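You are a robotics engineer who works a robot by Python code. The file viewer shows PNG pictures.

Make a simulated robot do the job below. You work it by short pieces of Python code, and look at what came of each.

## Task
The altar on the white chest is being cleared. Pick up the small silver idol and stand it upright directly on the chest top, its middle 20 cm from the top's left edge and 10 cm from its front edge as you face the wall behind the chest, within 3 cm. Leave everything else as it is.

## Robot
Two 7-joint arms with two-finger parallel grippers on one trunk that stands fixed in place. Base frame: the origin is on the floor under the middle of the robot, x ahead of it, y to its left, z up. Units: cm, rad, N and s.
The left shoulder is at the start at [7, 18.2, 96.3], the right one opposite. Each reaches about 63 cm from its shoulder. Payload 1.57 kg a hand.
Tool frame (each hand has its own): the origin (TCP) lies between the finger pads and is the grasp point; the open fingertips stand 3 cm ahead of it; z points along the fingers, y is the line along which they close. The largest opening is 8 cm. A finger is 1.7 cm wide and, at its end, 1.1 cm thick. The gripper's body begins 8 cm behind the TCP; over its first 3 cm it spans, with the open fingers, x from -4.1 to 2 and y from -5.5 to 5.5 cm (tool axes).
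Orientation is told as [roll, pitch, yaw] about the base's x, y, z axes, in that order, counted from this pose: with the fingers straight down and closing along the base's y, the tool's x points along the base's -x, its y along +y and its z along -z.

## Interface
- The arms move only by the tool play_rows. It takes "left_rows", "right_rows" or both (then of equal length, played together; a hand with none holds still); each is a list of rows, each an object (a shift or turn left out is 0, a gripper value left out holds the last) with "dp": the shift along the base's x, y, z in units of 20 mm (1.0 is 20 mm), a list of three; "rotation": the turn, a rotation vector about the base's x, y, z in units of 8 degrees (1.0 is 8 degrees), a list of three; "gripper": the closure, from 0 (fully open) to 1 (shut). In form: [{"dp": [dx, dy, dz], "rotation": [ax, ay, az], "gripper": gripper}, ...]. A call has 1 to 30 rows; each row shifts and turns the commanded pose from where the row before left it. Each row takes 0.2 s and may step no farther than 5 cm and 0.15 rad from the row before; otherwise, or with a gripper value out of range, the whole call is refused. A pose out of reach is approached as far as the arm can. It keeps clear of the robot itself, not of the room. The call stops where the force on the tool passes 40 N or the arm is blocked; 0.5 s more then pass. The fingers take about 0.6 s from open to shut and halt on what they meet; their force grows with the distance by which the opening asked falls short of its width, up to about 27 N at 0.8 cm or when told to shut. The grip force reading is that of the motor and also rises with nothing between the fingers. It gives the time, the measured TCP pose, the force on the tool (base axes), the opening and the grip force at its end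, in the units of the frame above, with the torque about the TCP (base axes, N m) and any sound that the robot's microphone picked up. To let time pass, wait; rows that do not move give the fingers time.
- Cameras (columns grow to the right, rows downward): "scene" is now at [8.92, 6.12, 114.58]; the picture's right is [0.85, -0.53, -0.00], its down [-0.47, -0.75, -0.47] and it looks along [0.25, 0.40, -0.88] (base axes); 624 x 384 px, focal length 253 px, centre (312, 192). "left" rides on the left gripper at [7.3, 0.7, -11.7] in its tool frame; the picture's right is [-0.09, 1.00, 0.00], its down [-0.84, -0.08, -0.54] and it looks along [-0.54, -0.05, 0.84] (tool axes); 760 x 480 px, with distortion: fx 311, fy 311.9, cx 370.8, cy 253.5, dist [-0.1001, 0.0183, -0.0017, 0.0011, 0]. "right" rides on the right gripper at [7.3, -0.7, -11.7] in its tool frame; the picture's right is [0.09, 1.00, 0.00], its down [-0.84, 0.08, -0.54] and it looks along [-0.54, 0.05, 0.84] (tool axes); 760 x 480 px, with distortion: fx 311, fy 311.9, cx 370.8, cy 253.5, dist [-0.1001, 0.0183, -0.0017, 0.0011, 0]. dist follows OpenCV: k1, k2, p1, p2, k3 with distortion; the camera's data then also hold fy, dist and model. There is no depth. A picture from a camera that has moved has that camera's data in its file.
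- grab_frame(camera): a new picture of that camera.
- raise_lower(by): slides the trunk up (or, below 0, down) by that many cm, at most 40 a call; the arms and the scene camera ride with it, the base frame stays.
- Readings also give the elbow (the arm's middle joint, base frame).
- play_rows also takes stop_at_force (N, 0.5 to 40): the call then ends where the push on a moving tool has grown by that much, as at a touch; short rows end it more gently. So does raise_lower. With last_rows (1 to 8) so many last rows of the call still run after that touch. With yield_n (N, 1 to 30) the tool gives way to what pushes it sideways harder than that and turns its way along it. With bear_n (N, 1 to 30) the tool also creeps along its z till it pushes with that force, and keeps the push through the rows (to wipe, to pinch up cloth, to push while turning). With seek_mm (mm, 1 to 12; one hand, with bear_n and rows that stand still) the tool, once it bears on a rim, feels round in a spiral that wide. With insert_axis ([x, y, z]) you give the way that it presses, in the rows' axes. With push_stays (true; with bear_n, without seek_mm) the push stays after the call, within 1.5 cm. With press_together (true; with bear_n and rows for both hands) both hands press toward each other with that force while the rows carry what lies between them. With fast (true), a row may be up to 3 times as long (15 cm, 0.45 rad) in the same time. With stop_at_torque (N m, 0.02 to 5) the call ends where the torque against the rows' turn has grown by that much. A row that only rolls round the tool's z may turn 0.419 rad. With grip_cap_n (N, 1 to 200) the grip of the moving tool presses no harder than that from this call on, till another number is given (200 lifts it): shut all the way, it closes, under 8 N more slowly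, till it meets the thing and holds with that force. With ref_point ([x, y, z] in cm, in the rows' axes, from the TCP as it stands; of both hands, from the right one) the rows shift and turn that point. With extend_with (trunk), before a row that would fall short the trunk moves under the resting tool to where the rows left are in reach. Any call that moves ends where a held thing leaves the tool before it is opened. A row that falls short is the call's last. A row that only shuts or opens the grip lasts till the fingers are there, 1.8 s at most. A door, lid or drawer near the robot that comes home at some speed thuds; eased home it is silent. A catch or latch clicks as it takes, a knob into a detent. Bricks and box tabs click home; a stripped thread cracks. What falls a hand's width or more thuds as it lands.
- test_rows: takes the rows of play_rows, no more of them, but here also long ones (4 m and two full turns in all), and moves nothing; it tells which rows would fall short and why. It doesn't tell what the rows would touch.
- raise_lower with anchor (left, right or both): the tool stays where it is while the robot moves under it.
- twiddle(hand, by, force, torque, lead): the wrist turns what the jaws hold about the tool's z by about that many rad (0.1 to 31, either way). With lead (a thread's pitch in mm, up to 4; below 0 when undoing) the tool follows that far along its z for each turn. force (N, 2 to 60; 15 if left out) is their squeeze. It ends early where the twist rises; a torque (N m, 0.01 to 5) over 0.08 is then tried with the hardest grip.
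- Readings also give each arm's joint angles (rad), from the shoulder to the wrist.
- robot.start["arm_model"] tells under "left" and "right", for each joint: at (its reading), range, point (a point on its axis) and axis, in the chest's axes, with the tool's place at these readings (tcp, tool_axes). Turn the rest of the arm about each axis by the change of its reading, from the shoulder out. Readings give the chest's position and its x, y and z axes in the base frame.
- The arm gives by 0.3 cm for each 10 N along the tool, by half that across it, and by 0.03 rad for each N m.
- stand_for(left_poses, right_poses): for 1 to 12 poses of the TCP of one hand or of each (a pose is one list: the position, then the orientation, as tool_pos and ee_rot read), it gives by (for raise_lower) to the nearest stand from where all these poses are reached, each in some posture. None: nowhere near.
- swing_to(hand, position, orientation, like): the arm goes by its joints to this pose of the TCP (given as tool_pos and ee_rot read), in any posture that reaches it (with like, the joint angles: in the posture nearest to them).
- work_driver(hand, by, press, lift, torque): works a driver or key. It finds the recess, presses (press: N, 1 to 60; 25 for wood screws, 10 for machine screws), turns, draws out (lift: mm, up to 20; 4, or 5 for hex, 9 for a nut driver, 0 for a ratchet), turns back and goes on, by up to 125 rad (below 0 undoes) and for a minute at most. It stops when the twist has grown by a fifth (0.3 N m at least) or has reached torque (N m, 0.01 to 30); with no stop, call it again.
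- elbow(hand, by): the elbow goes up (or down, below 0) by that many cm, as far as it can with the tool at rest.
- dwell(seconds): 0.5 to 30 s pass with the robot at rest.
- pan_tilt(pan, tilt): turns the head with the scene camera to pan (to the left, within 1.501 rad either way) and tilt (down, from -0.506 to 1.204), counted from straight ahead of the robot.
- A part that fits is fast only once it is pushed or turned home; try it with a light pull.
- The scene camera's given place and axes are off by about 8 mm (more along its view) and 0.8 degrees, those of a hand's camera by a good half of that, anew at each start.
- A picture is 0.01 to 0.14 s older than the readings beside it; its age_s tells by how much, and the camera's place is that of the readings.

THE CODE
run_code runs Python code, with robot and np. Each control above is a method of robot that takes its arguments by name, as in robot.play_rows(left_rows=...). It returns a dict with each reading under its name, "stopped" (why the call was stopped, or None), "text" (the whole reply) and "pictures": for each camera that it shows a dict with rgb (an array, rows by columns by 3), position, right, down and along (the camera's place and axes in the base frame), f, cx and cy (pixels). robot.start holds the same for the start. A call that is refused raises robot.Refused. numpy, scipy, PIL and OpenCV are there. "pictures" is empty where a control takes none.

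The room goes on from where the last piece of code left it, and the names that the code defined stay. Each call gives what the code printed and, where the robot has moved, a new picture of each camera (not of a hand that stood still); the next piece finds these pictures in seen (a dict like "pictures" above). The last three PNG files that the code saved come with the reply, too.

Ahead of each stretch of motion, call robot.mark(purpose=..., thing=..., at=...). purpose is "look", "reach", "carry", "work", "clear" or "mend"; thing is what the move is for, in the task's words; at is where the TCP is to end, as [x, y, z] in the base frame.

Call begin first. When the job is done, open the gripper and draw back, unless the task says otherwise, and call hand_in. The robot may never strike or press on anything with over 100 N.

Request:
begin()

```text
The code runs in /workdir/runs/start0.
t: 0.0
left_tool_pos: [30.96, 35.65, 77.22]
left_ee_rot: [0.0, 0.003, 0.002]
left_ft_force: [0.1, 0.6, -0.6]
left_moment: [-0.02, 0.01, -0.05]
left_grip_width: 8.01
left_grip_force: 0.0
left_joint angles: [0.476, 1.262, -0.154, 1.812, 1.368, -1.958, 0.298]
left_elbow: [11.86, 39.04, 91.29]
right_tool_pos: [32.89, 2.4, 76.71]
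right_ee_rot: [-0.003, -0.001, -0.002]
right_ft_force: [0.8, 0.5, -0.1]
right_moment: [0.0, 0.0, -0.01]
right_grip_width: 7.99
right_grip_force: 0.0
right_joint angles: [1.391, 0.044, -1.295, 1.574, -1.758, 1.834, -1.66]
right_elbow: [28.82, -17.19, 92.87]
trunk travel left (down, up): [-60.0, 34.0]
chest position: [0.2, 0.17, 96.26]
chest axes: [[1.0, -0.0002, -0.0023], [0.0002, 1.0, -0.002], [0.0023, 0.002, 1.0]]
head pan, tilt: [1.016, 1.082]
at 0 s; pictures: scene, right, left
```

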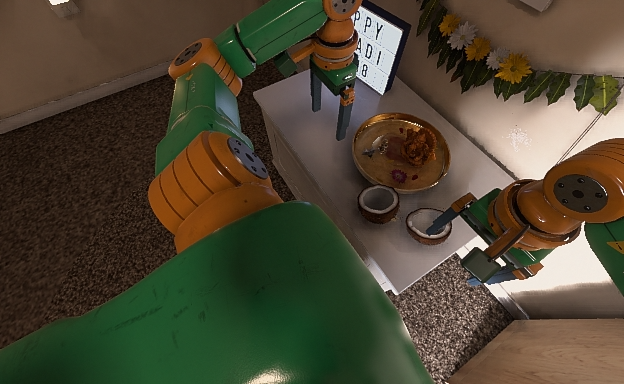

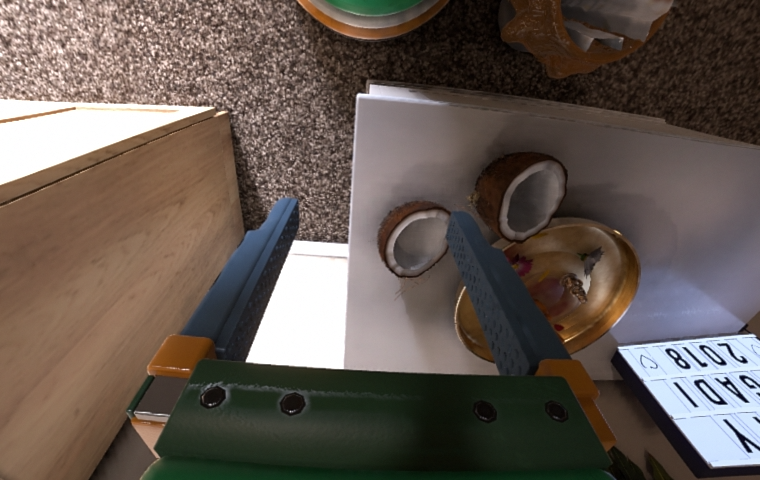

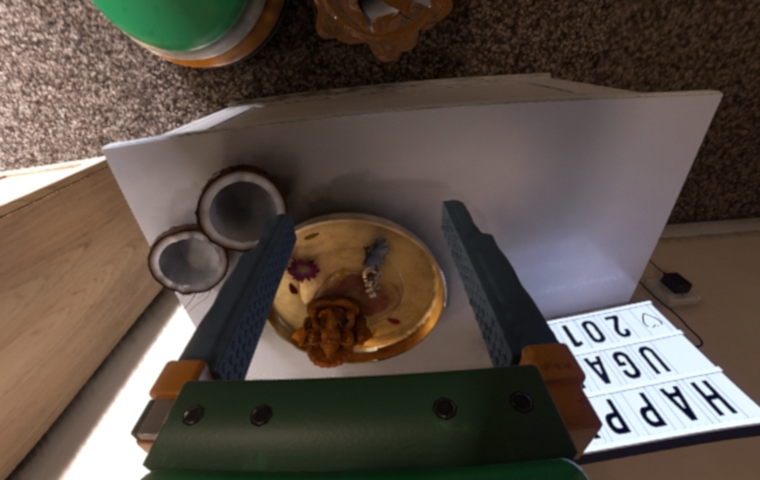

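```python
import numpy as np, cv2
from PIL import Image
S=robot.start
print(S.keys())
for k,p in S['pictures'].items():
    print(k,{a:(b if a!='rgb' else b.shape) for a,b in p.items()})
print(S['arm_model'])
def crop(p,box,s,name):
    im=Image.fromarray(p['rgb']).crop(box); im=im.resize((int(im.width*s),int(im.height*s)),Image.LANCZOS); im.save(name)
P0=S['pictures']
crop(P0['scene'],(330,90,480,260),6,'s.png')
crop(P0['left'],(260,190,460,380),5,'l.png')
crop(P0['right'],(470,200,660,370),5,'r.png')
```

```text
dict_keys(['stopped', 'text', 't', 'left_tool_pos', 'left_ee_rot', 'left_ft_force', 'left_moment', 'left_grip_width', 'left_grip_force', 'left_joint angles', 'left_elbow', 'right_tool_pos', 'right_ee_rot', 'right_ft_force', 'right_moment', 'right_grip_width', 'right_grip_force', 'right_joint angles', 'right_elbow', 'trunk travel left (down, up)', 'chest position', 'chest axes', 'head pan, tilt', 'pictures', 'arm_model'])
scene {'position': array([  8.92,   6.12, 114.58]), 'right': array([ 0.8496, -0.5275, -0.0009]), 'down': array([-0.4666, -0.7507, -0.4676]), 'along': array([ 0.246 ,  0.3977, -0.8839]), 'f': 252.9, 'cx': 312.0, 'cy': 192.0, 'age_s': 0.021, 'rgb': (384, 624, 3)}
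right {'position': array([25.44,  1.68, 88.38]), 'right': array([-9.220e-02,  9.958e-01, -7.000e-04]), 'down': array([0.8371, 0.0779, 0.5415]), 'along': array([ 0.5392,  0.0493, -0.8408]), 'f': 311.0, 'cx': 370.8, 'cy': 253.5, 'fy': 311.9, 'dist': array([-0.1001,  0.0183, -0.0017,  0.0011,  0.    ]), 'model': 'radial', 'age_s': 0.021, 'rgb': (480, 760, 3)}
left {'position': array([23.51, 36.31, 88.92]), 'right': array([ 9.370e-02,  9.956e-01, -5.000e-04]), 'down': array([ 0.8375, -0.0785,  0.5407]), 'along': array([ 0.5383, -0.0511, -0.8412]), 'f': 311.0, 'cx': 370.8, 'cy': 253.5, 'fy': 311.9, 'dist': array([-0.1001,  0.0183, -0.0017,  0.0011,  0.    ]), 'model': 'radial', 'age_s': 0.05, 'rgb': (480, 760, 3)}
{'left': {'at': [0.477, 1.26257, -0.15411, 1.81235, 1.36816, -1.95861, 0.2981], 'range': [[-1.15192, 2.96706], [-0.40143, 2.56563], [-2.56563, 2.56563], [0.03491, 2.51327], [-2.86234, 2.86234], [-2.00713, 2.00713], [-3.00197, 3.00197]], 'point': [[6.78, 12.79, 0.02], [6.78, 18.01, 0.03], [7.69, 24.26, -1.72], [11.95, 38.73, -5.08], [18.45, 39.01, -3.03], [30.56, 35.26, 2.19], [30.58, 35.28, -3.31]], 'axis': [[0.0, -1.0, -0.002], [0.8873, -0.0009, 0.4612], [-0.1399, -0.9534, 0.2672], [0.2981, -0.2979, -0.9069], [-0.8833, 0.2739, -0.3803], [-0.2943, -0.9557, -0.0047], [-0.0036, -0.0038, 1.0]], 'slides': [False, False, False, False, False, False, False], 'tcp': [30.64, 35.34, -18.81], 'tool_axes': [[-1.0, 0.0006, -0.0036], [0.0006, 1.0, 0.0038], [0.0036, 0.0038, -1.0]]}, 'right': {'at': [1.3905, 0.04416, -1.29503, 1.57464, -1.75807, 1.83364, -1.66033], 'range': [[-1.15192, 2.96706], [-0.40143, 2.56563], [-2.56563, 2.56563], [0.03491, 2.51327], [-2.86234, 2.86234], [-2.00713, 2.00713], [-3.00197, 3.00197]], 'point': [[6.78, -13.17, -0.03], [6.78, -18.39, -0.04], [13.22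, -18.68, -1.2], [28.45, -17.2, -3.32], [31.21, -11.09, -2.01], [32.39, 2.08, 1.59], [32.41, 2.1, -3.91]], 'axis': [[0.0, -1.0, -0.002], [-0.177, 0.0019, -0.9842], [0.9832, -0.0438, -0.1769], [0.1585, -0.2738, 0.9486], [0.0862, 0.9609, 0.263], [-0.9959, 0.0903, -0.0037], [0.004, 0.0029, -1.0]], 'slides': [False, False, False, False, False, False, False], 'tcp': [32.48, 2.15, -19.41], 'tool_axes': [[-1.0, 0.0009, -0.004], [0.0009, 1.0, 0.0029], [0.004, 0.0029, -1.0]]}}
at 0 s; pictures: s.png, l.png, r.png
```

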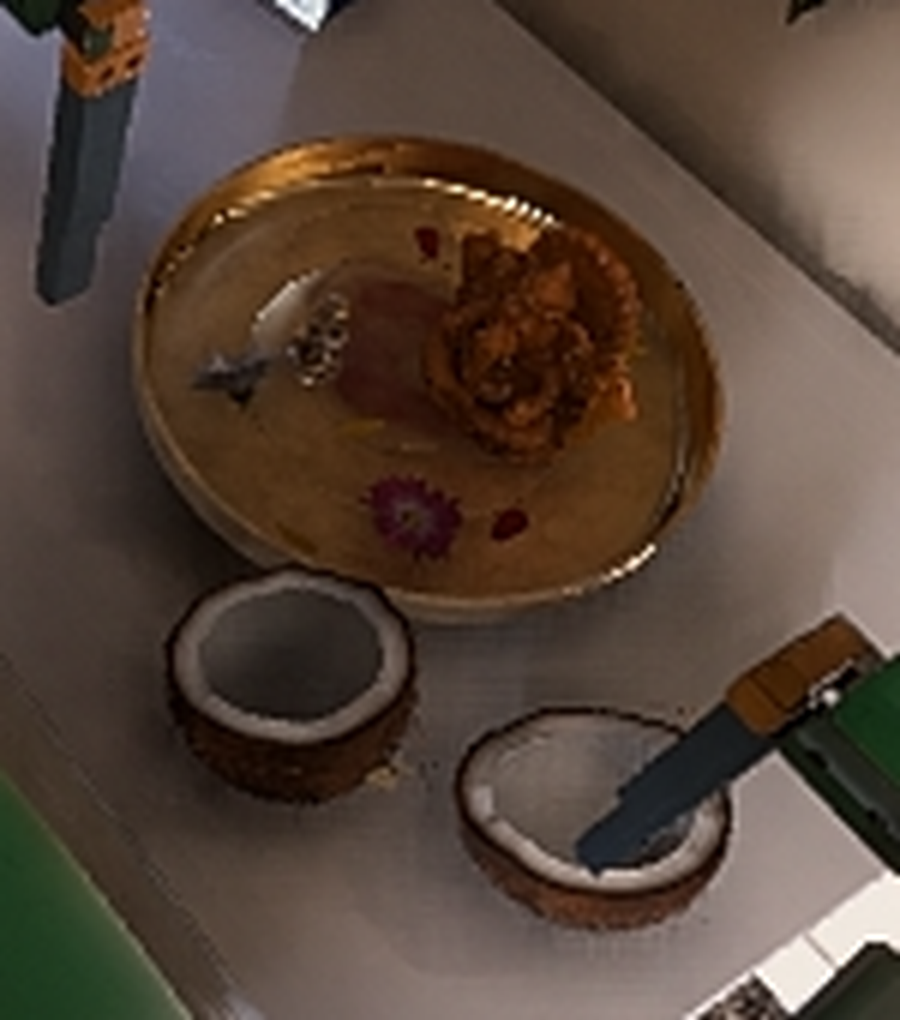

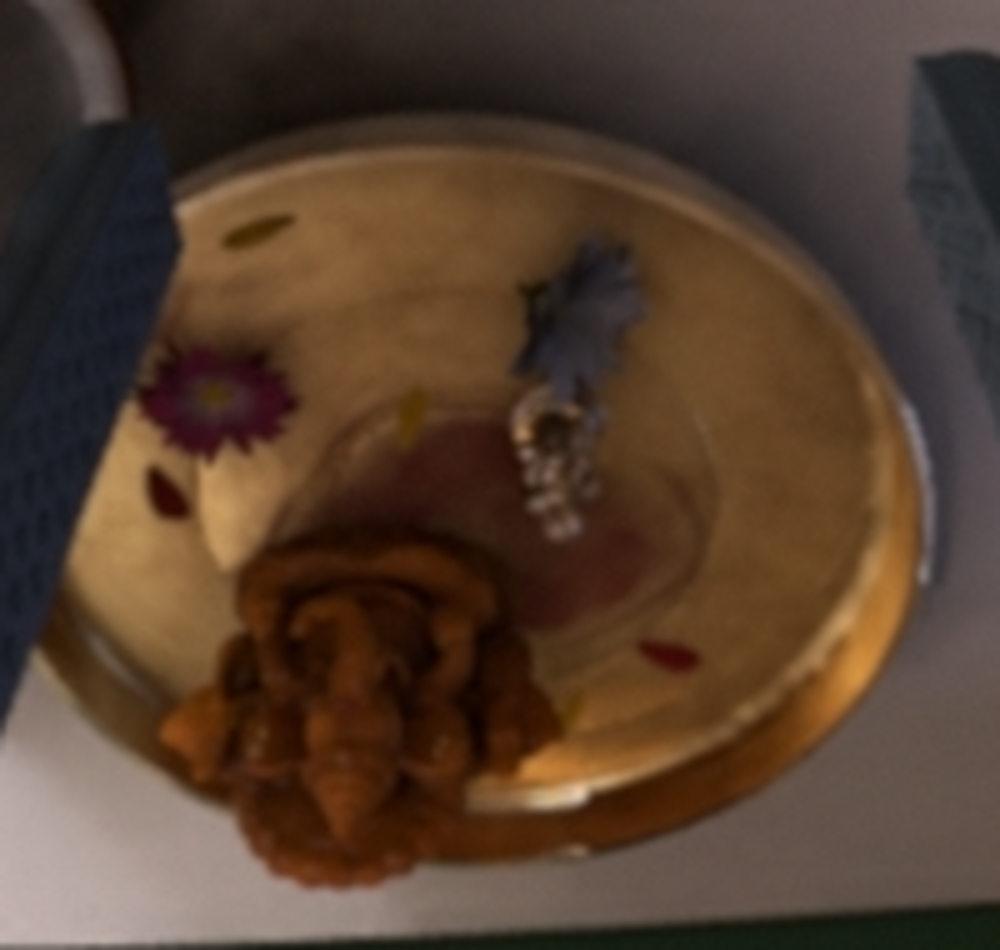

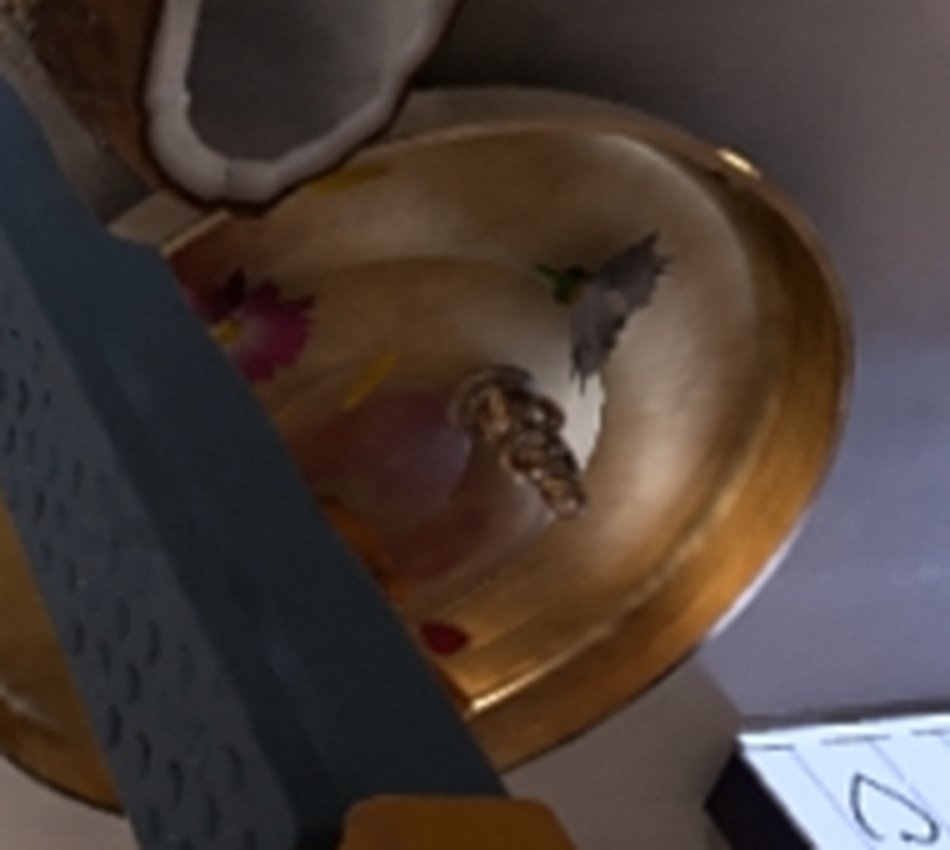

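```python
def ray(p,u,v):
    if 'dist' in p:
        K=np.array([[p['f'],0,p['cx']],[0,p['fy'],p['cy']],[0,0,1]])
        x,y=cv2.undistortPointsIter(np.array([[[u,v]]],float),K,np.array(p['dist']),None,None,(3,100,1e-9))[0,0]
    else:
        x,y=(u-p['cx'])/p['f'],(v-p['cy'])/p['f']
    d=x*np.array(p['right'])+y*np.array(p['down'])+np.array(p['along'])
    return np.array(p['position'],float),d/np.linalg.norm(d)
def proj(p,X):
    d=np.array(X,float)-p['position']
    c=np.array([d@p['right'],d@p['down'],d@p['along']])
    if 'dist' in p:
        K=np.array([[p['f'],0,p['cx']],[0,p['fy'],p['cy']],[0,0,1]])
        return cv2.projectPoints(c[None],np.zeros(3),np.zeros(3),K,np.array(p['dist']))[0][0,0]
    return np.array([p['cx']+p['f']*c[0]/c[2],p['cy']+p['f']*c[1]/c[2]])
def tri(obs):
    A=np.zeros((3,3));b=np.zeros(3);R=[ray(*o) for o in obs]
    for o,d in R:
        M=np.eye(3)-np.outer(d,d);A+=M;b+=M@o
    X=np.linalg.solve(A,b)
    return X.round(2),[round(float(np.linalg.norm(np.cross(X-o,d))),2) for o,d in R]
def onz(p,u,v,z):
    o,d=ray(p,u,v);return (o+d*(z-o[2])/d[2]).round(2)
sc,L,Rr=P0['scene'],P0['left'],P0['right']
print('FL',tri([(sc,253,92),(L,721,92)]))
print('FR',tri([(sc,397,294),(L,103,147),(Rr,357,95)]))
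print('FR hand',tri([(L,103,147),(Rr,357,95)]))
print('idol top',tri([(L,260+560/5,190+530/5),(Rr,470+570/5,200+505/5)]))
print('idol top',tri([(L,260+560/5,190+530/5),(Rr,470+570/5,200+505/5),(sc,330+335/6,90+305/6)]))
print('idol base',tri([(L,260+552/5,190+425/5),(Rr,470+495/5,200+405/5)]))
print('purple',tri([(L,260+213/5,190+395/5),(Rr,470+228/5,200+330/5),(sc,330+412/6,90+518/6)]))
print('red petal',tri([(L,260+668/5,190+655/5),(Rr,470+443/5,200+637/5),(sc,330+428/6,90+242/6)]))
print('red petal',tri([(L,260+668/5,190+655/5),(Rr,470+443/5,200+637/5)]))
print('yellow petal',tri([(L,260+413/5,190+415/5),(Rr,470+370/5,200+380/5)]))
print('orange top',tri([(L,260+345/5,190+835/5),(sc,330+560/6,90+270/6)]))
crop(sc,(230,0,540,310),3.5,'s.png')
crop(L,(560,50,760,350),4,'l.png')
```

```text
FL (array([27.94, 71.86, 57.44]), [0.75, 0.75])
FR (array([29.03,  0.85, 50.59]), [0.5, 0.39, 0.41])
FR hand (array([28.93,  0.41, 49.96]), [0.2, 0.2])
idol top (array([50.59, 33.91, 57.14]), [0.02, 0.02])
idol top (array([50.78, 34.13, 57.39]), [0.4, 0.36, 0.75])
idol base (array([50.22, 33.73, 52.99]), [0.06, 0.06])
purple (array([48.36, 24.42, 53.57]), [0.47, 0.41, 0.86])
red petal (array([60.37, 36.85, 53.07]), [0.64, 0.41, 1.04])
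red petal (array([59.93, 36.57, 52.84]), [0.1, 0.1])
yellow petal (array([49.9 , 29.7 , 52.52]), [0.11, 0.11])
orange top (array([56.14, 27.94, 63.03]), [0.59, 0.59])
at 0 s; pictures: s.png, l.png
```

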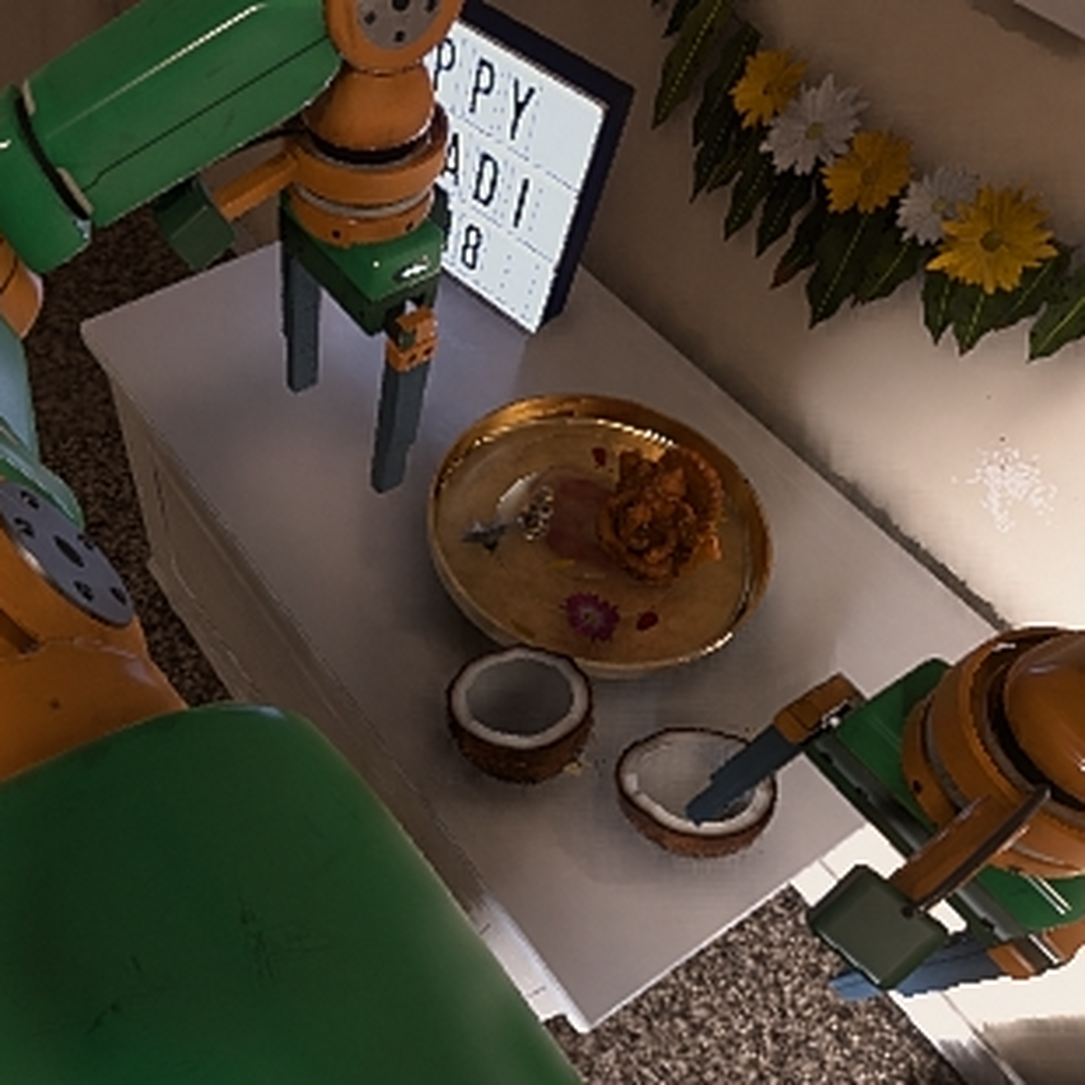

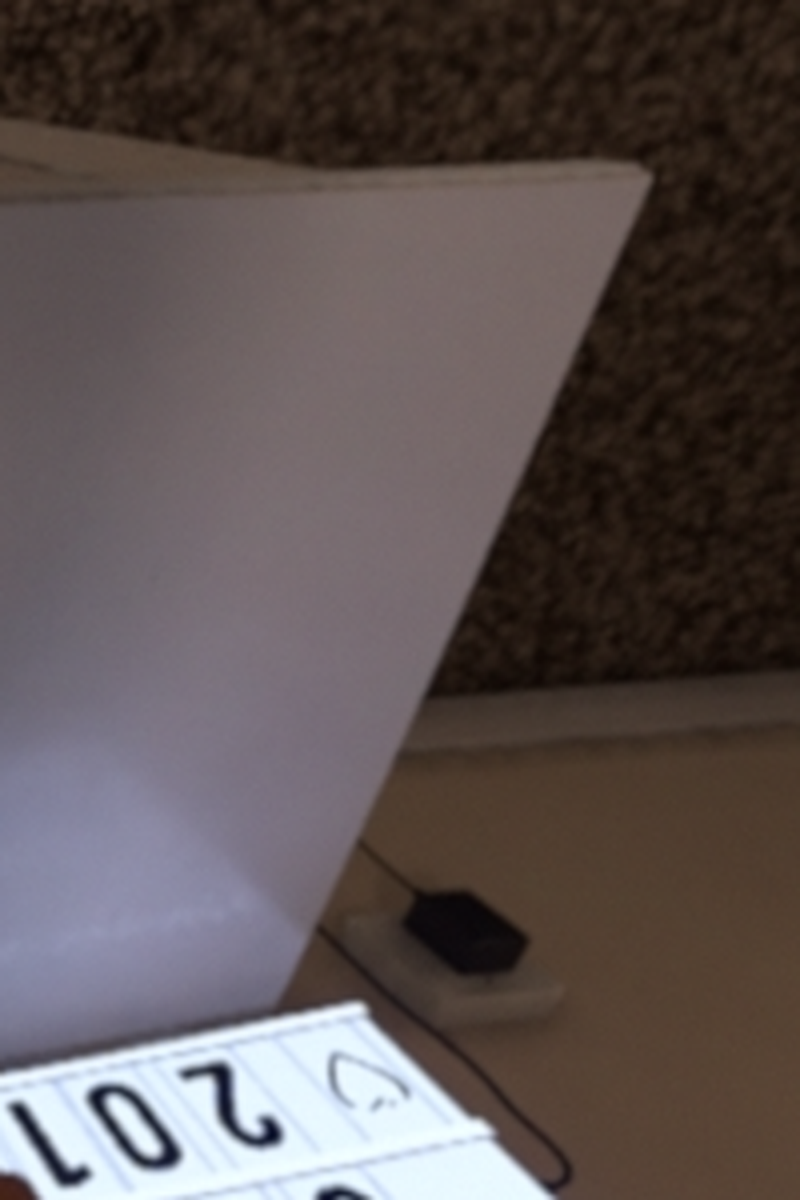

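```python
def tile(items,name,h=20,s=12,gam=1.0):
    ims=[]
    for p,u,v in items:
        im=Image.fromarray((255*(p['rgb']/255.)**gam).astype(np.uint8)).crop((u-h,v-h,u+h,v+h)).resize((2*h*s,2*h*s),Image.BICUBIC)
        ims.append(np.array(im))
    Image.fromarray(np.hstack(ims)).save(name)
tile([(sc,397,294),(L,103,147),(Rr,357,95)],'a.png')
tile([(sc,253,92),(L,721,92)],'b.png',gam=.6)
tile([(sc,382,95),(Rr,618,348),(Rr,745,334)],'c.png')
for z in (50,51,52):
    print(z,'FL',onz(L,722.5,94,z),onz(sc,252.5,92,z),'left edge',onz(L,630,300,z),onz(sc,310,69,z),'FR',onz(L,103,147,z),onz(Rr,357,95,z),onz(sc,397,294,z))
```

```text
50 FL [29.38 79.25 50.  ] [30.23 81.78 50.  ] left edge [62.59 78.94 50.  ] [54.78 81.57 50.  ] FR [28.72  0.46 50.  ] [29.13  0.42 50.  ] [29.59  1.16 50.  ]
51 FL [29.23 78.15 51.  ] [29.9 80.6 51. ] left edge [61.59 77.85 51.  ] [54.07 80.4  51.  ] FR [28.59  1.38 51.  ] [29.03  0.45 51.  ] [29.27  1.24 51.  ]
52 FL [29.08 77.04 52.  ] [29.57 79.43 52.  ] left edge [60.58 76.75 52.  ] [53.36 79.23 52.  ] FR [28.45  2.3  52.  ] [28.93  0.49 52.  ] [28.95  1.32 52.  ]
at 0 s; pictures: a.png, b.png, c.png
```

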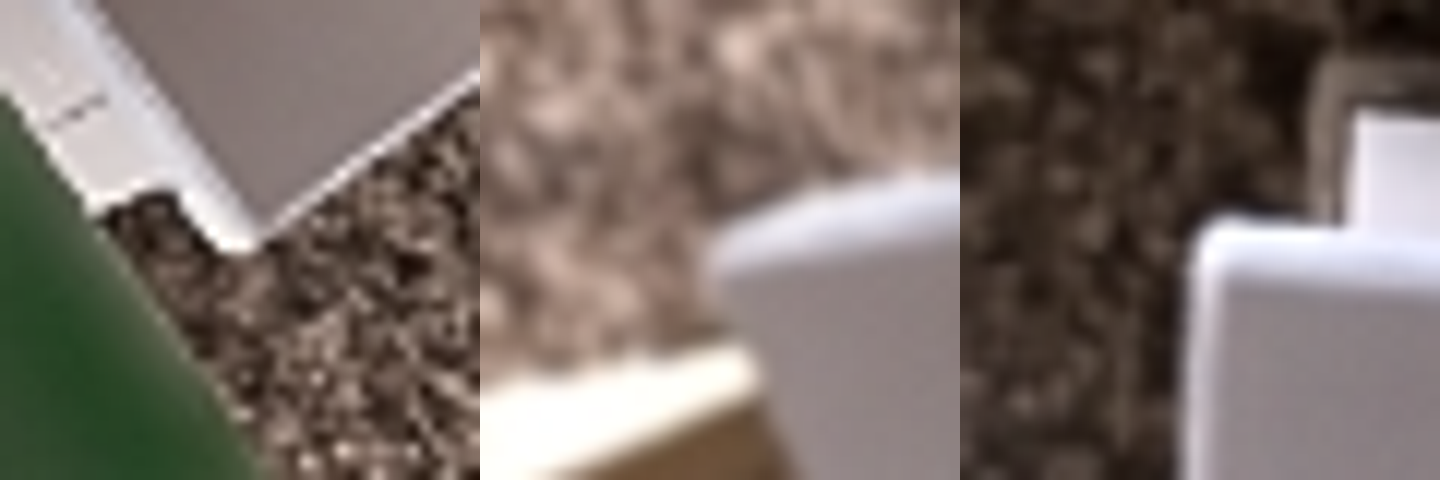

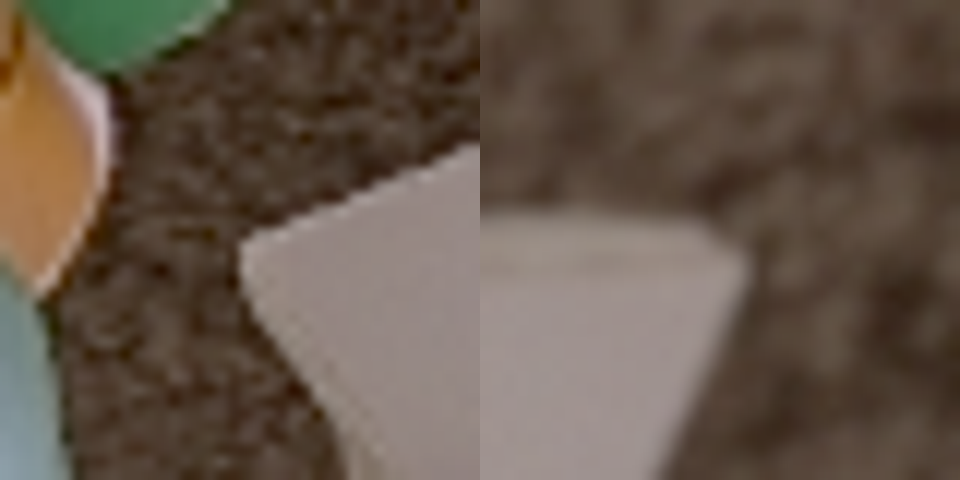

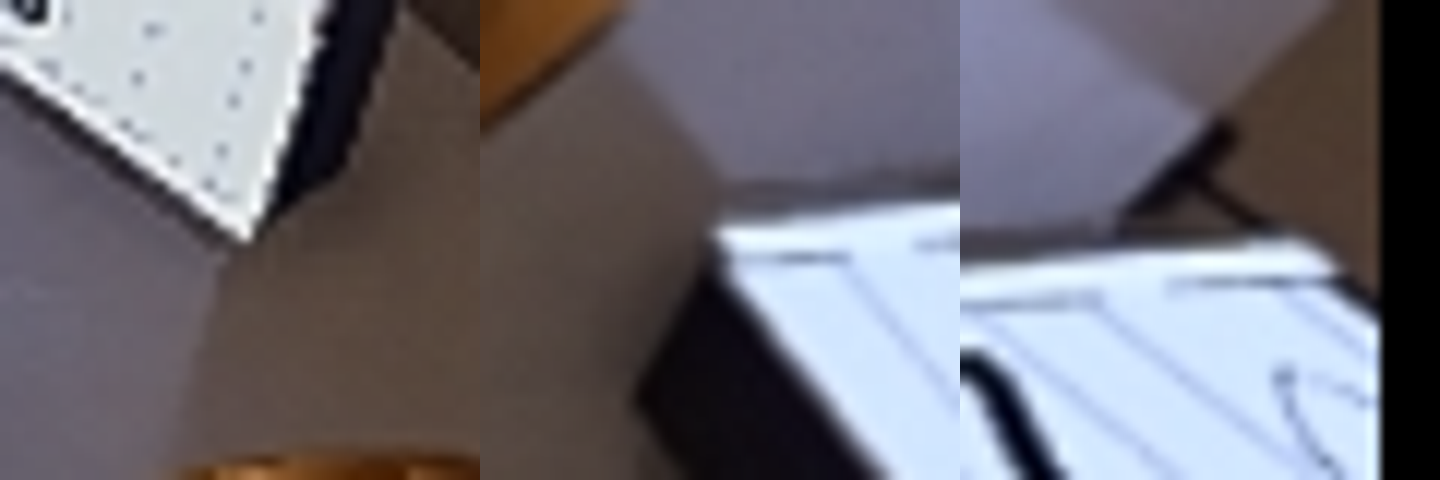

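```python
l=lambda u,v:(L,260+u/5,190+v/5); r=lambda u,v:(Rr,470+u/5,200+v/5); s=lambda u,v:(sc,330+u/6,90+v/6)
print('FR',tri([(L,102,149.5),(Rr,357.5,98.5)]))
print('flower stem',tri([l(535,300),r(565,285)]))
print('flower tip a',tri([l(610,240),r(657,235)]))
print('flower tip b',tri([l(565,400),r(582,388)]))
for uv in [(250,560),(370,530),(490,570),(500,620)]: print('orange base',onz(*l(*uv),53))
for z in (56,58,60): print('orange hand',onz(*l(555,730),z),onz(*s(470,240),z))
print('rim', [onz(*l(*uv),55) for uv in [(450,150),(920,500),(500,860),(180,210)]])
print('rim', [onz(*r(*uv),55) for uv in [(500,120),(850,350),(520,765)]])
for pit in (0,-.2,-.3,-.4,-.5,-.6,-.7,-.8):
  for yaw in (0,.3):
    try:
        a=robot.stand_for(left_poses=[[50,33.8,56.5,0,pit,yaw],[48,33.8,66,0,pit,yaw],[39,57.5,55.5,0,pit,yaw+.5],[39,57.5,64,0,pit,yaw+.5]])
        print(pit,yaw,a['text'])
    except Exception as e: print(e)
```

```text
FR (array([29.2 ,  0.51, 50.42]), [0.25, 0.25])
flower stem (array([45.76, 33.68, 53.26]), [0.04, 0.04])
flower tip a (array([44.06, 35.84, 53.15]), [0.04, 0.04])
flower tip b (array([48.  , 34.3 , 54.98]), [0.1, 0.1])
orange base [54.43 23.98 53.  ]
orange base [53.56 27.87 53.  ]
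orange base [55.48 31.3  53.  ]
orange base [57.6  31.37 53.  ]
orange hand [59.49 32.93 56.  ] [60.98 35.11 56.  ]
orange hand [57.3  33.14 58.  ] [59.21 34.12 58.  ]
orange hand [55.12 33.34 60.  ] [57.43 33.13 60.  ]
rim [array([40.18, 32.19, 55.  ]), array([52.27, 43.97, 55.  ]), array([66.82, 30.36, 55.  ]), array([41.18, 25.24, 55.  ])]
rim [array([40.22, 28.02, 55.  ]), array([46.15, 42.12, 55.  ]), array([63.88, 40.28, 55.  ])]
0 0 by: None
0 0.3 by: None
-0.2 0 by: None
-0.2 0.3 by: None
-0.3 0 by: None
-0.3 0.3 by: None
-0.4 0 by: None
-0.4 0.3 by: None
-0.5 0 by: None
-0.5 0.3 by: None
-0.6 0 by: None
-0.6 0.3 by: -20.0
-0.7 0 by: -20.0
-0.7 0.3 by: -20.0
-0.8 0 by: -20.0
-0.8 0.3 by: -20.0
at 0 s; pictures: scene
```

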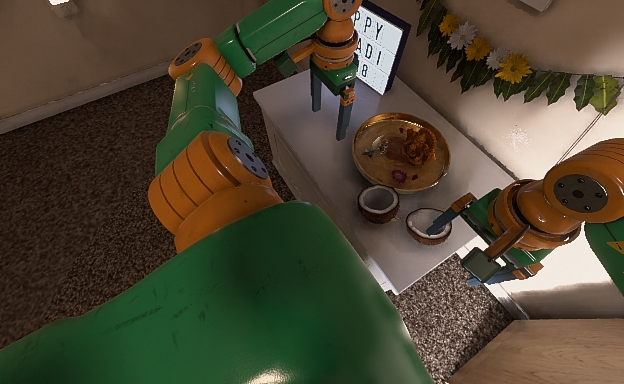

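```python
print('coco1',tri([(L,241,210),(Rr,532,200),(sc,330+290/6,90+655/6)]))
print('coco2',tri([(L,188,261),(Rr,420,242),(sc,330+595/6,90+800/6)]))
print('coco1 edge',[onz(L,u,v,57) for u,v in [(286,210),(241,170),(196,210),(241,250)]])
for pit in (-.3,-.4,-.5,-.6):
  for yaw in (0,.2,.4):
    a=robot.stand_for(left_poses=[[49.5,33.8,56.5,0,pit,yaw]])
    b=robot.stand_for(left_poses=[[38.5,57,55.5,0,pit,yaw+.6]])
    print(pit,yaw,a['text'],b['text'])
```

```text
coco1 (array([36.85, 20.62, 57.91]), [0.49, 0.47, 0.86])
coco2 (array([44.33,  9.64, 55.79]), [0.59, 0.26, 0.79])
coco1 edge [array([37.25, 25.37, 57.  ]), array([32.18, 21.6 , 57.  ]), array([36.13, 14.78, 57.  ]), array([41.94, 18.46, 57.  ])]
-0.3 0 by: -20.0 by: None
-0.3 0.2 by: -20.0 by: None
-0.3 0.4 by: -20.0 by: None
-0.4 0 by: -20.0 by: None
-0.4 0.2 by: -20.0 by: None
-0.4 0.4 by: -20.0 by: None
-0.5 0 by: -20.0 by: None
-0.5 0.2 by: -20.0 by: -20.0
-0.5 0.4 by: -20.0 by: -20.0
-0.6 0 by: -20.0 by: -20.0
-0.6 0.2 by: -20.0 by: -20.0
-0.6 0.4 by: -20.0 by: -20.0
at 0 s; pictures: scene
```

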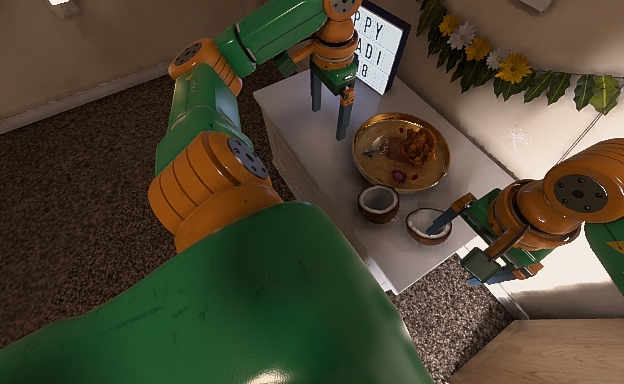

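```python
from scipy.spatial.transform import Rotation as Rot
from scipy.optimize import least_squares
R0=np.diag([-1.,1,-1])
def Rm(rpy): return Rot.from_euler('xyz',rpy).as_matrix()@R0
def fk(hand,q):
    m=S['arm_model'][hand];R=np.eye(3);t=np.zeros(3);pts=[]
    for i in range(7):
        a=np.array(m['axis'][i]);p=np.array(m['point'][i]);pts.append(R@p+t)
        Ri=Rot.from_rotvec(a/np.linalg.norm(a)*(q[i]-m['at'][i])).as_matrix()
        t=R@(p-Ri@p)+t;R=R@Ri
    return R@np.array(m['tcp'])+t,R@np.array(m['tool_axes']).T,pts
def ik(hand,pos,rpy,by,q0=None):
    m=S['arm_model'][hand];rg=np.array(m['range']);c=np.array(S['chest position'])+[0,0,by]
    q0=np.array(m['at']) if q0 is None else q0
    def f(q):
        p,R,_=fk(hand,q);return np.r_[p+c-pos,20*Rot.from_matrix(R@Rm(rpy).T).as_rotvec(),.05*(q-q0)]
    s_=least_squares(f,np.clip(q0,rg[:,0]+.03,rg[:,1]-.03),bounds=(rg[:,0]+.02,rg[:,1]-.02))
    return s_.x.round(2),round(float(np.linalg.norm(s_.fun[:6])),2),(fk(hand,s_.x)[2][3]+c).round(1)
for by in (-10,-13,-16):
  for pit in (-.5,-.6,-.7):
    print(by,pit)
    for pos,yaw in (([49.5,33.8,56.5],.15),([49.5,33.8,63],.15),([38.3,57,62],.8),([38.3,57,55],.8)):
        print('   ',ik('left',np.array(pos),[0,pit,yaw],by))
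```

```text
-10 -0.5
    (array([ 0.68,  0.73, -0.46,  1.19,  0.73, -1.18,  0.23]), 0.0, array([19.3, 32. , 74.4]))
    (array([ 0.79,  0.79, -0.44,  1.33,  0.78, -1.4 ,  0.27]), 0.0, array([19.9, 33.1, 76.6]))
    (array([ 0.69,  1.12, -0.28,  0.82,  0.88, -1.17,  0.27]), 0.0, array([15.1, 37.6, 79.9]))
    (array([ 0.76,  0.96, -0.38,  0.47,  0.91, -0.9 ,  0.12]), 0.0, array([17.5, 35.7, 78.2]))
-10 -0.6
    (array([ 0.56,  0.75, -0.41,  1.32,  0.68, -1.09,  0.29]), 0.0, array([17.5, 32.5, 73.4]))
    (array([ 0.67,  0.83, -0.38,  1.46,  0.75, -1.31,  0.33]), 0.0, array([18.1, 33.7, 75.5]))
    (array([ 0.41,  1.17, -0.15,  1.04,  0.88, -1.07,  0.42]), 0.0, array([12.6, 38.2, 79.2]))
    (array([ 0.46,  1.02, -0.25,  0.78,  0.85, -0.83,  0.33]), 0.0, array([14.2, 36.5, 76.6]))
-10 -0.7
    (array([ 0.44,  0.76, -0.35,  1.4 ,  0.61, -0.98,  0.34]), 0.0, array([15.9, 32.7, 72.4]))
    (array([ 0.54,  0.85, -0.32,  1.56,  0.69, -1.2 ,  0.37]), 0.0, array([16.5, 34.2, 74.6]))
    (array([ 0.18,  1.16,  0.03,  1.19,  0.78, -0.99,  0.53]), 0.0, array([10.7, 38.2, 78.2]))
    (array([ 0.27,  1.02, -0.13,  0.94,  0.73, -0.75,  0.49]), 0.0, array([12.2, 36.6, 75.6]))
-13 -0.5
    (array([ 0.72,  0.76, -0.45,  1.27,  0.75, -1.28,  0.26]), 0.0, array([19.4, 32.6, 72.3]))
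    (array([ 0.87,  0.81, -0.44,  1.36,  0.8 , -1.49,  0.27]), 0.0, array([20.4, 33.3, 74.7]))
    (array([ 0.76,  1.15, -0.28,  0.87,  0.87, -1.27,  0.27]), 0.0, array([15. , 37.9, 78. ]))
    (array([ 0.68,  1.05, -0.32,  0.69,  0.89, -1.03,  0.22]), 0.0, array([15.9, 36.8, 75.7]))
-13 -0.6
    (array([ 0.6 ,  0.79, -0.39,  1.4 ,  0.71, -1.19,  0.31]), 0.0, array([17.7, 33.2, 71.3]))
    (array([ 0.74,  0.85, -0.38,  1.49,  0.78, -1.4 ,  0.33]), 0.0, array([18.7, 34. , 73.7]))
    (array([ 0.46,  1.22, -0.14,  1.08,  0.89, -1.16,  0.42]), 0.0, array([12.5, 38.6, 77.3]))
    (array([ 0.42,  1.09, -0.19,  0.92,  0.85, -0.94,  0.39]), 0.0, array([13.2, 37.4, 74.6]))
-13 -0.7
    (array([ 0.47,  0.81, -0.33,  1.49,  0.65, -1.08,  0.36]), 0.0, array([16. , 33.5, 70.4]))
    (array([ 0.61,  0.88, -0.31,  1.6 ,  0.73, -1.3 ,  0.38]), 0.0, array([17.1, 34.6, 72.7]))
    (array([ 0.19,  1.2 ,  0.08,  1.24,  0.81, -1.08,  0.52]), 0.0, array([10.6, 38.7, 76.2]))
    (array([ 0.21,  1.08, -0.06,  1.07,  0.75, -0.86,  0.52]), 0.0, array([11.3, 37.4, 73.7]))
-16 -0.5
    (array([ 0.78,  0.79, -0.44,  1.32,  0.78, -1.38,  0.27]), 0.0, array([19.8, 33. , 70.4]))
    (array([ 0.97,  0.81, -0.45,  1.36,  0.82, -1.58,  0.27]), 0.0, array([21.1, 33.4, 73. ]))
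    (array([ 0.87,  1.17, -0.3 ,  0.89,  0.84, -1.37,  0.26]), 0.0, array([15.3, 38.1, 76.1]))
    (array([ 0.68,  1.1 , -0.29,  0.8 ,  0.88, -1.14,  0.26]), 0.0, array([15.2, 37.4, 73.6]))
-16 -0.6
    (array([ 0.66,  0.82, -0.38,  1.45,  0.74, -1.29,  0.32]), 0.0, array([18.1, 33.7, 69.4]))
    (array([ 0.84,  0.86, -0.38,  1.5 ,  0.81, -1.49,  0.33]), 0.0, array([19.5, 34.2, 71.9]))
    (array([ 0.55,  1.25, -0.15,  1.11,  0.9 , -1.26,  0.4 ]), 0.0, array([12.6, 38.8, 75.4]))
    (array([ 0.41,  1.15, -0.16,  1.01,  0.87, -1.04,  0.41]), 0.0, array([12.7, 38. , 72.8]))
-16 -0.7
    (array([ 0.53,  0.85, -0.32,  1.56,  0.69, -1.18,  0.37]), 0.0, array([16.4, 34.1, 68.4]))
    (array([ 0.7 ,  0.9 , -0.32,  1.62,  0.77, -1.39,  0.38]), 0.0, array([17.8, 34.8, 70.9]))
    (array([ 0.24,  1.25,  0.1 ,  1.27,  0.84, -1.17,  0.51]), 0.0, array([10.7, 39. , 74.4]))
    (array([ 0.18,  1.14,  0.01,  1.16,  0.77, -0.95,  0.53]), 0.0, array([10.8, 38.1, 71.8]))
at 0 s; pictures: none, as the robot has not moved
```

```python
def rows_to(st,pos,rpy,n,g0=None,g1=None,via=None):
    p0=np.array(st['left_tool_pos']);rv=Rot.from_matrix(Rm(rpy)@Rm(st['left_ee_rot']).T).as_rotvec()
    t=np.linspace(0,1,n+1);e=t*t*(3-2*t);pos=np.array(pos,float)
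    pts=[p0+(pos-p0)*k for k in e]
    out=[]
    for i in range(n):
        row={'dp':((pts[i+1]-pts[i])/2).tolist(),'rotation':(rv*(e[i+1]-e[i])/np.radians(8)).tolist()}
        if g1 is not None: row['gripper']=float(g0+(g1-g0)*e[i+1])
        out.append(row)
    return out
robot.mark(purpose='reach',thing='small silver idol',at=[44.8,33.8,64])
st=robot.raise_lower(by=-12);print(st['text'])
rows=rows_to(st,[44.8,33.8,64],[0,-.55,0],10,0,.42)
t_=robot.test_rows(left_rows=rows);print(t_['text'])
```

```text
t: 1.9
left_tool_pos: [30.95, 35.65, 65.23]
left_ee_rot: [-0.002, 0.003, 0.002]
left_ft_force: [0.8, 0.5, -0.2]
left_moment: [0.0, -0.02, 0.02]
left_grip_width: 8.01
left_grip_force: 0.0
left_joint angles: [0.476, 1.262, -0.15, 1.81, 1.368, -1.963, 0.295]
left_elbow: [12.1, 38.87, 78.88]
right_tool_pos: [32.71, 2.46, 64.74]
right_ee_rot: [-0.003, 0.0, -0.002]
right_ft_force: [0.0, -0.6, 0.3]
right_moment: [0.01, -0.03, -0.01]
right_grip_width: 7.99
right_grip_force: 0.0
right_joint angles: [1.393, 0.044, -1.295, 1.571, -1.756, 1.834, -1.663]
right_elbow: [28.56, -17.01, 80.69]
trunk travel left (down, up): [-48.0, 46.0]
chest position: [0.12, 0.14, 84.38]
chest axes: [[1.0, 0.0, -0.0022], [0.0, 1.0, -0.002], [0.0022, 0.002, 1.0]]
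head pan, tilt: [1.016, 1.082]
every row is in reach
at 2 s; pictures: scene, right, left
```

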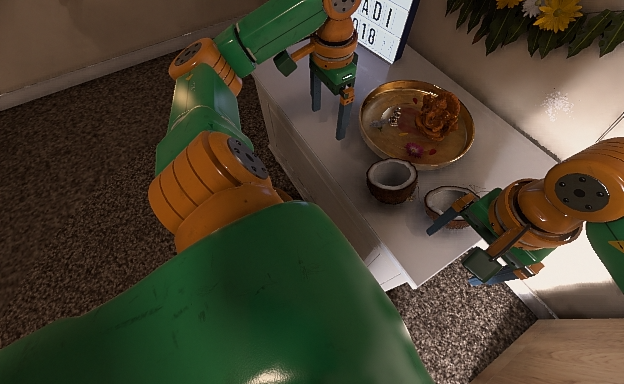

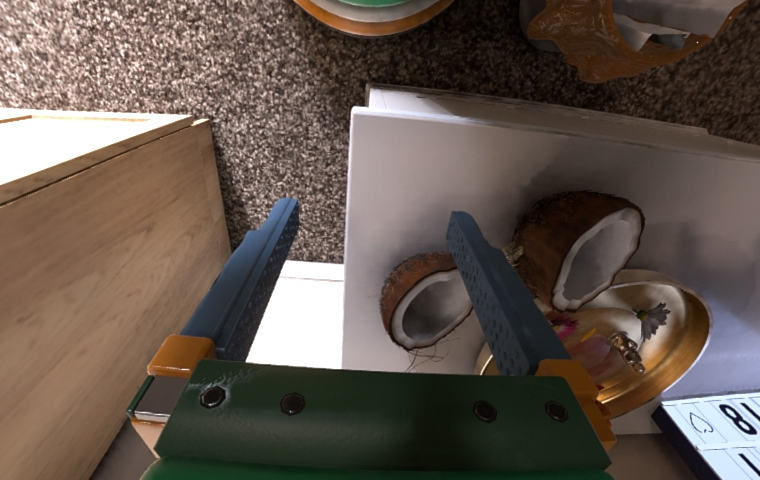

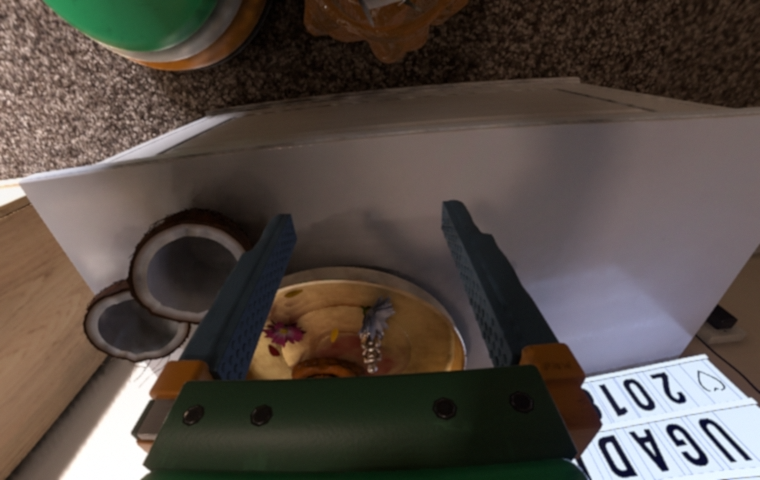

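```python
P1=dict(seen)
st=robot.play_rows(left_rows=rows);print(st['text'])
L2=robot.grab_frame(camera='left')['pictures']['left']
print(proj(L2,[50.3,33.8,52.8]),proj(L2,[50.5,33.9,57.2]))
crop(L2,(270,100,470,290),5,'l.png')
crop(P1['right'],(580,285,690,390),9,'r.png')
```

```text
t: 4.9
left_tool_pos: [44.72, 33.58, 64.2]
left_ee_rot: [0.009, -0.553, -0.006]
left_ft_force: [0.0, 0.4, 0.3]
left_moment: [-0.01, 0.01, 0.02]
left_grip_width: 4.71
left_grip_force: 0.1
left_joint angles: [0.555, 1.096, -0.319, 1.737, 1.033, -1.374, 0.295]
left_elbow: [14.22, 37.33, 76.34]
right_tool_pos: [32.66, 2.49, 64.69]
right_ee_rot: [-0.003, 0.0, -0.002]
right_ft_force: [0.6, 0.0, -0.1]
right_moment: [0.03, 0.02, 0.0]
right_grip_width: 7.99
right_grip_force: 0.1
right_joint angles: [1.393, 0.042, -1.295, 1.573, -1.756, 1.834, -1.66]
right_elbow: [28.56, -17.01, 80.69]
left joints allow a turn about the tool's z of: [3.316, -4.538]
trunk travel left (down, up): [-48.0, 46.0]
chest position: [0.15, 0.14, 84.37]
chest axes: [[1.0, 0.0, -0.0025], [0.0, 1.0, -0.0018], [0.0025, 0.0018, 1.0]]
head pan, tilt: [1.016, 1.082]
[368.85618552 151.09746006] [373.71505162 198.99950116]
at 5 s; pictures: scene, left, l.png, r.png
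```

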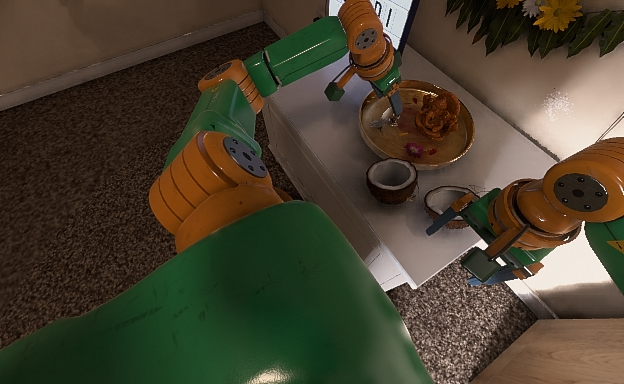

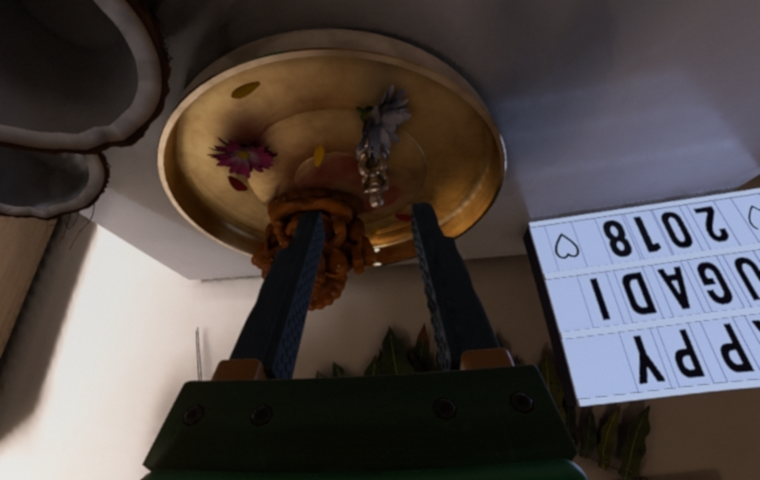

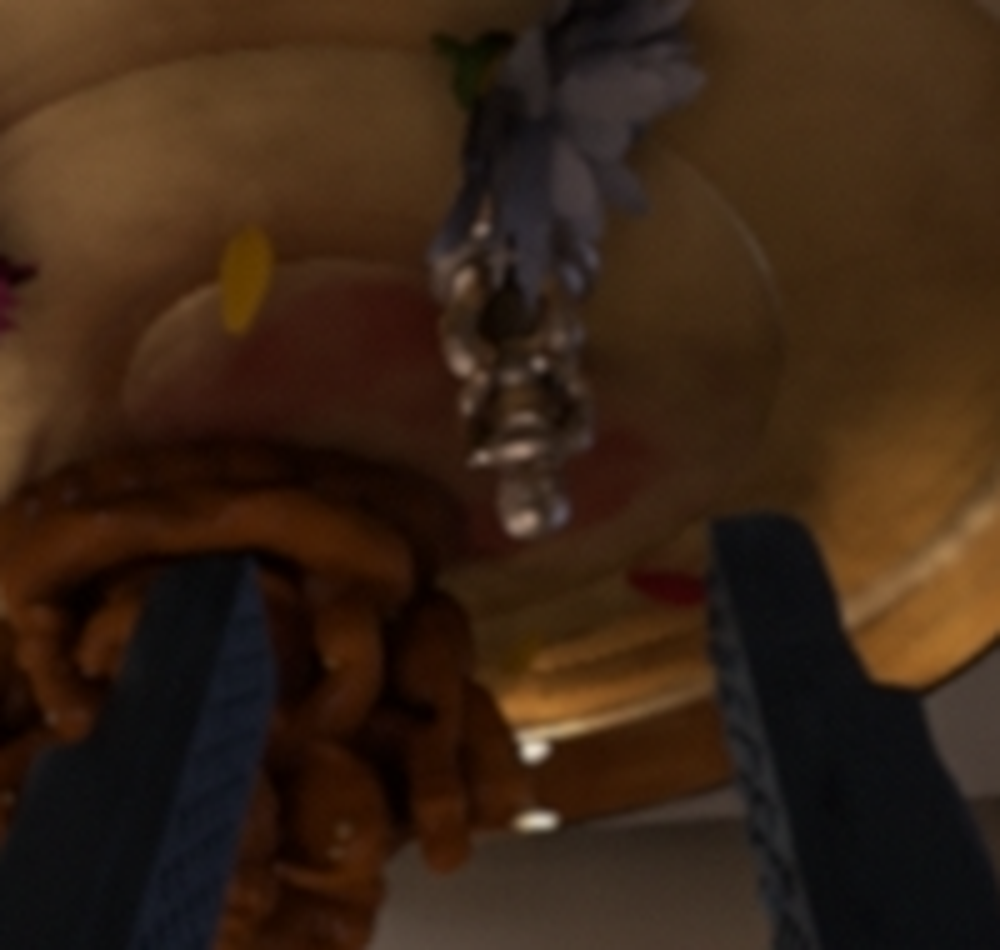

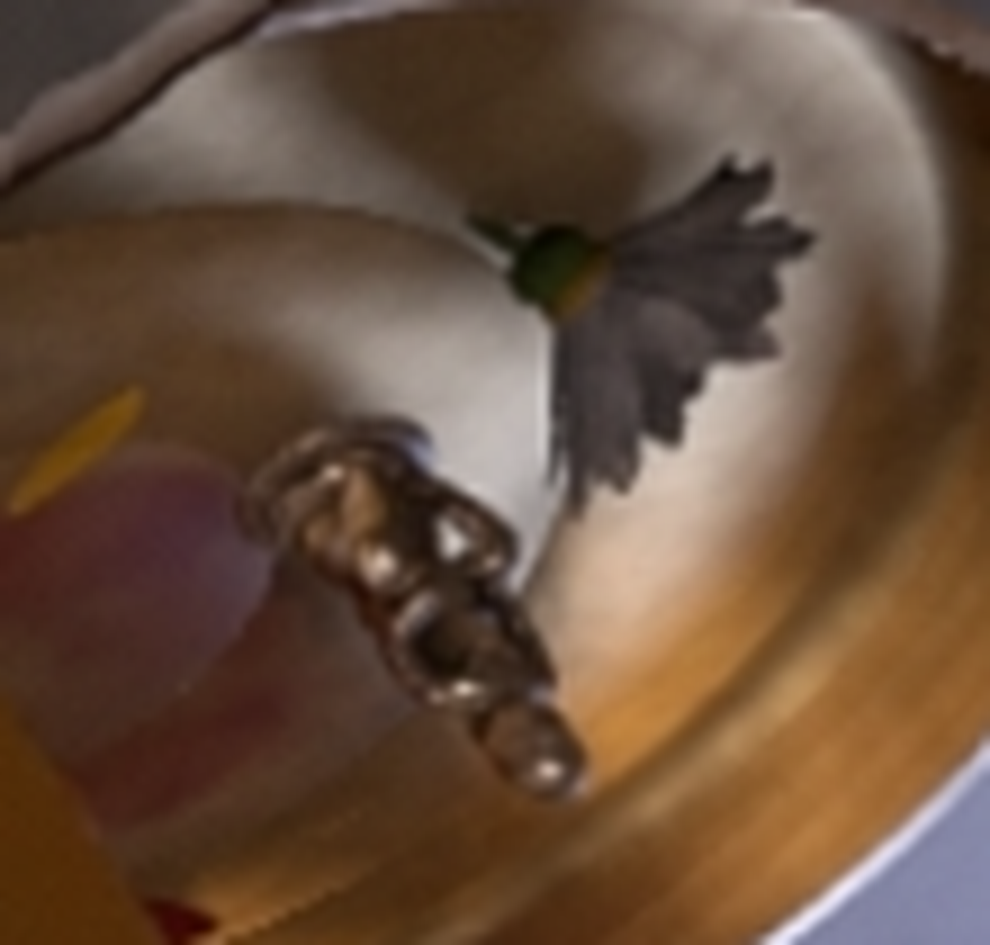

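```python
L1,R1,sc1=P1['left'],P1['right'],P1['scene']
def grid(items,name,h=12,s=12,cols=5,gam=.7):
    ims=[]
    for p,u,v in items:
        M=np.array([[s,0,h*s-u*s],[0,s,h*s-v*s]],float)
        im=cv2.warpAffine((255*(p['rgb']/255.)**gam).astype(np.uint8),M,(2*h*s,2*h*s),flags=cv2.INTER_CUBIC)
        cv2.drawMarker(im,(h*s,h*s),(0,255,0),cv2.MARKER_CROSS,14,1);cv2.putText(im,f'{u:.1f},{v:.1f}',(4,16),0,.5,(0,255,255),1);ims.append(im)
    while len(ims)%cols: ims.append(ims[0]*0)
    Image.fromarray(np.vstack([np.hstack(ims[i:i+cols]) for i in range(0,len(ims),cols)])).save(name)
F={'yp':[(L,342.1,272.5),(Rr,543.5,275.5),(R1,587.8,334.7),(L2,318.9,155.5),(L1,334,336)],
'rp':[(L,393.1,320.5),(Rr,558.1,326.9),(L2,403.5,216.9),(sc,400.8,129.8),(sc1,415,100)],
'yp2':[(L,311.1,235.9),(L2,245,89.5),(L1,292,294),(Rr,538.5,235.5)],
'FR':[(L,101.5,149),(Rr,357,98),(L1,19,182),(R1,353,112),(sc,398,292.5),(sc1,414,286)],
'sg1':[(Rr,617.3,346.6),(R1,662,402),(L2,529,223),(sc,382.3,94.7),(sc1,391,63)],
'sg2':[(L,650.5,300.5),(L1,706,355),(Rr,753,333.5)],
'head':[(L,371.1,293.1),(Rr,582.5,298.5),(R1,638.6,367.6),(L2,375.5,200.5)]}
grid([o for v in F.values() for o in v],'a.png',cols=7,s=10,h=11)
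```

```text
at 5 s; pictures: a.png
```

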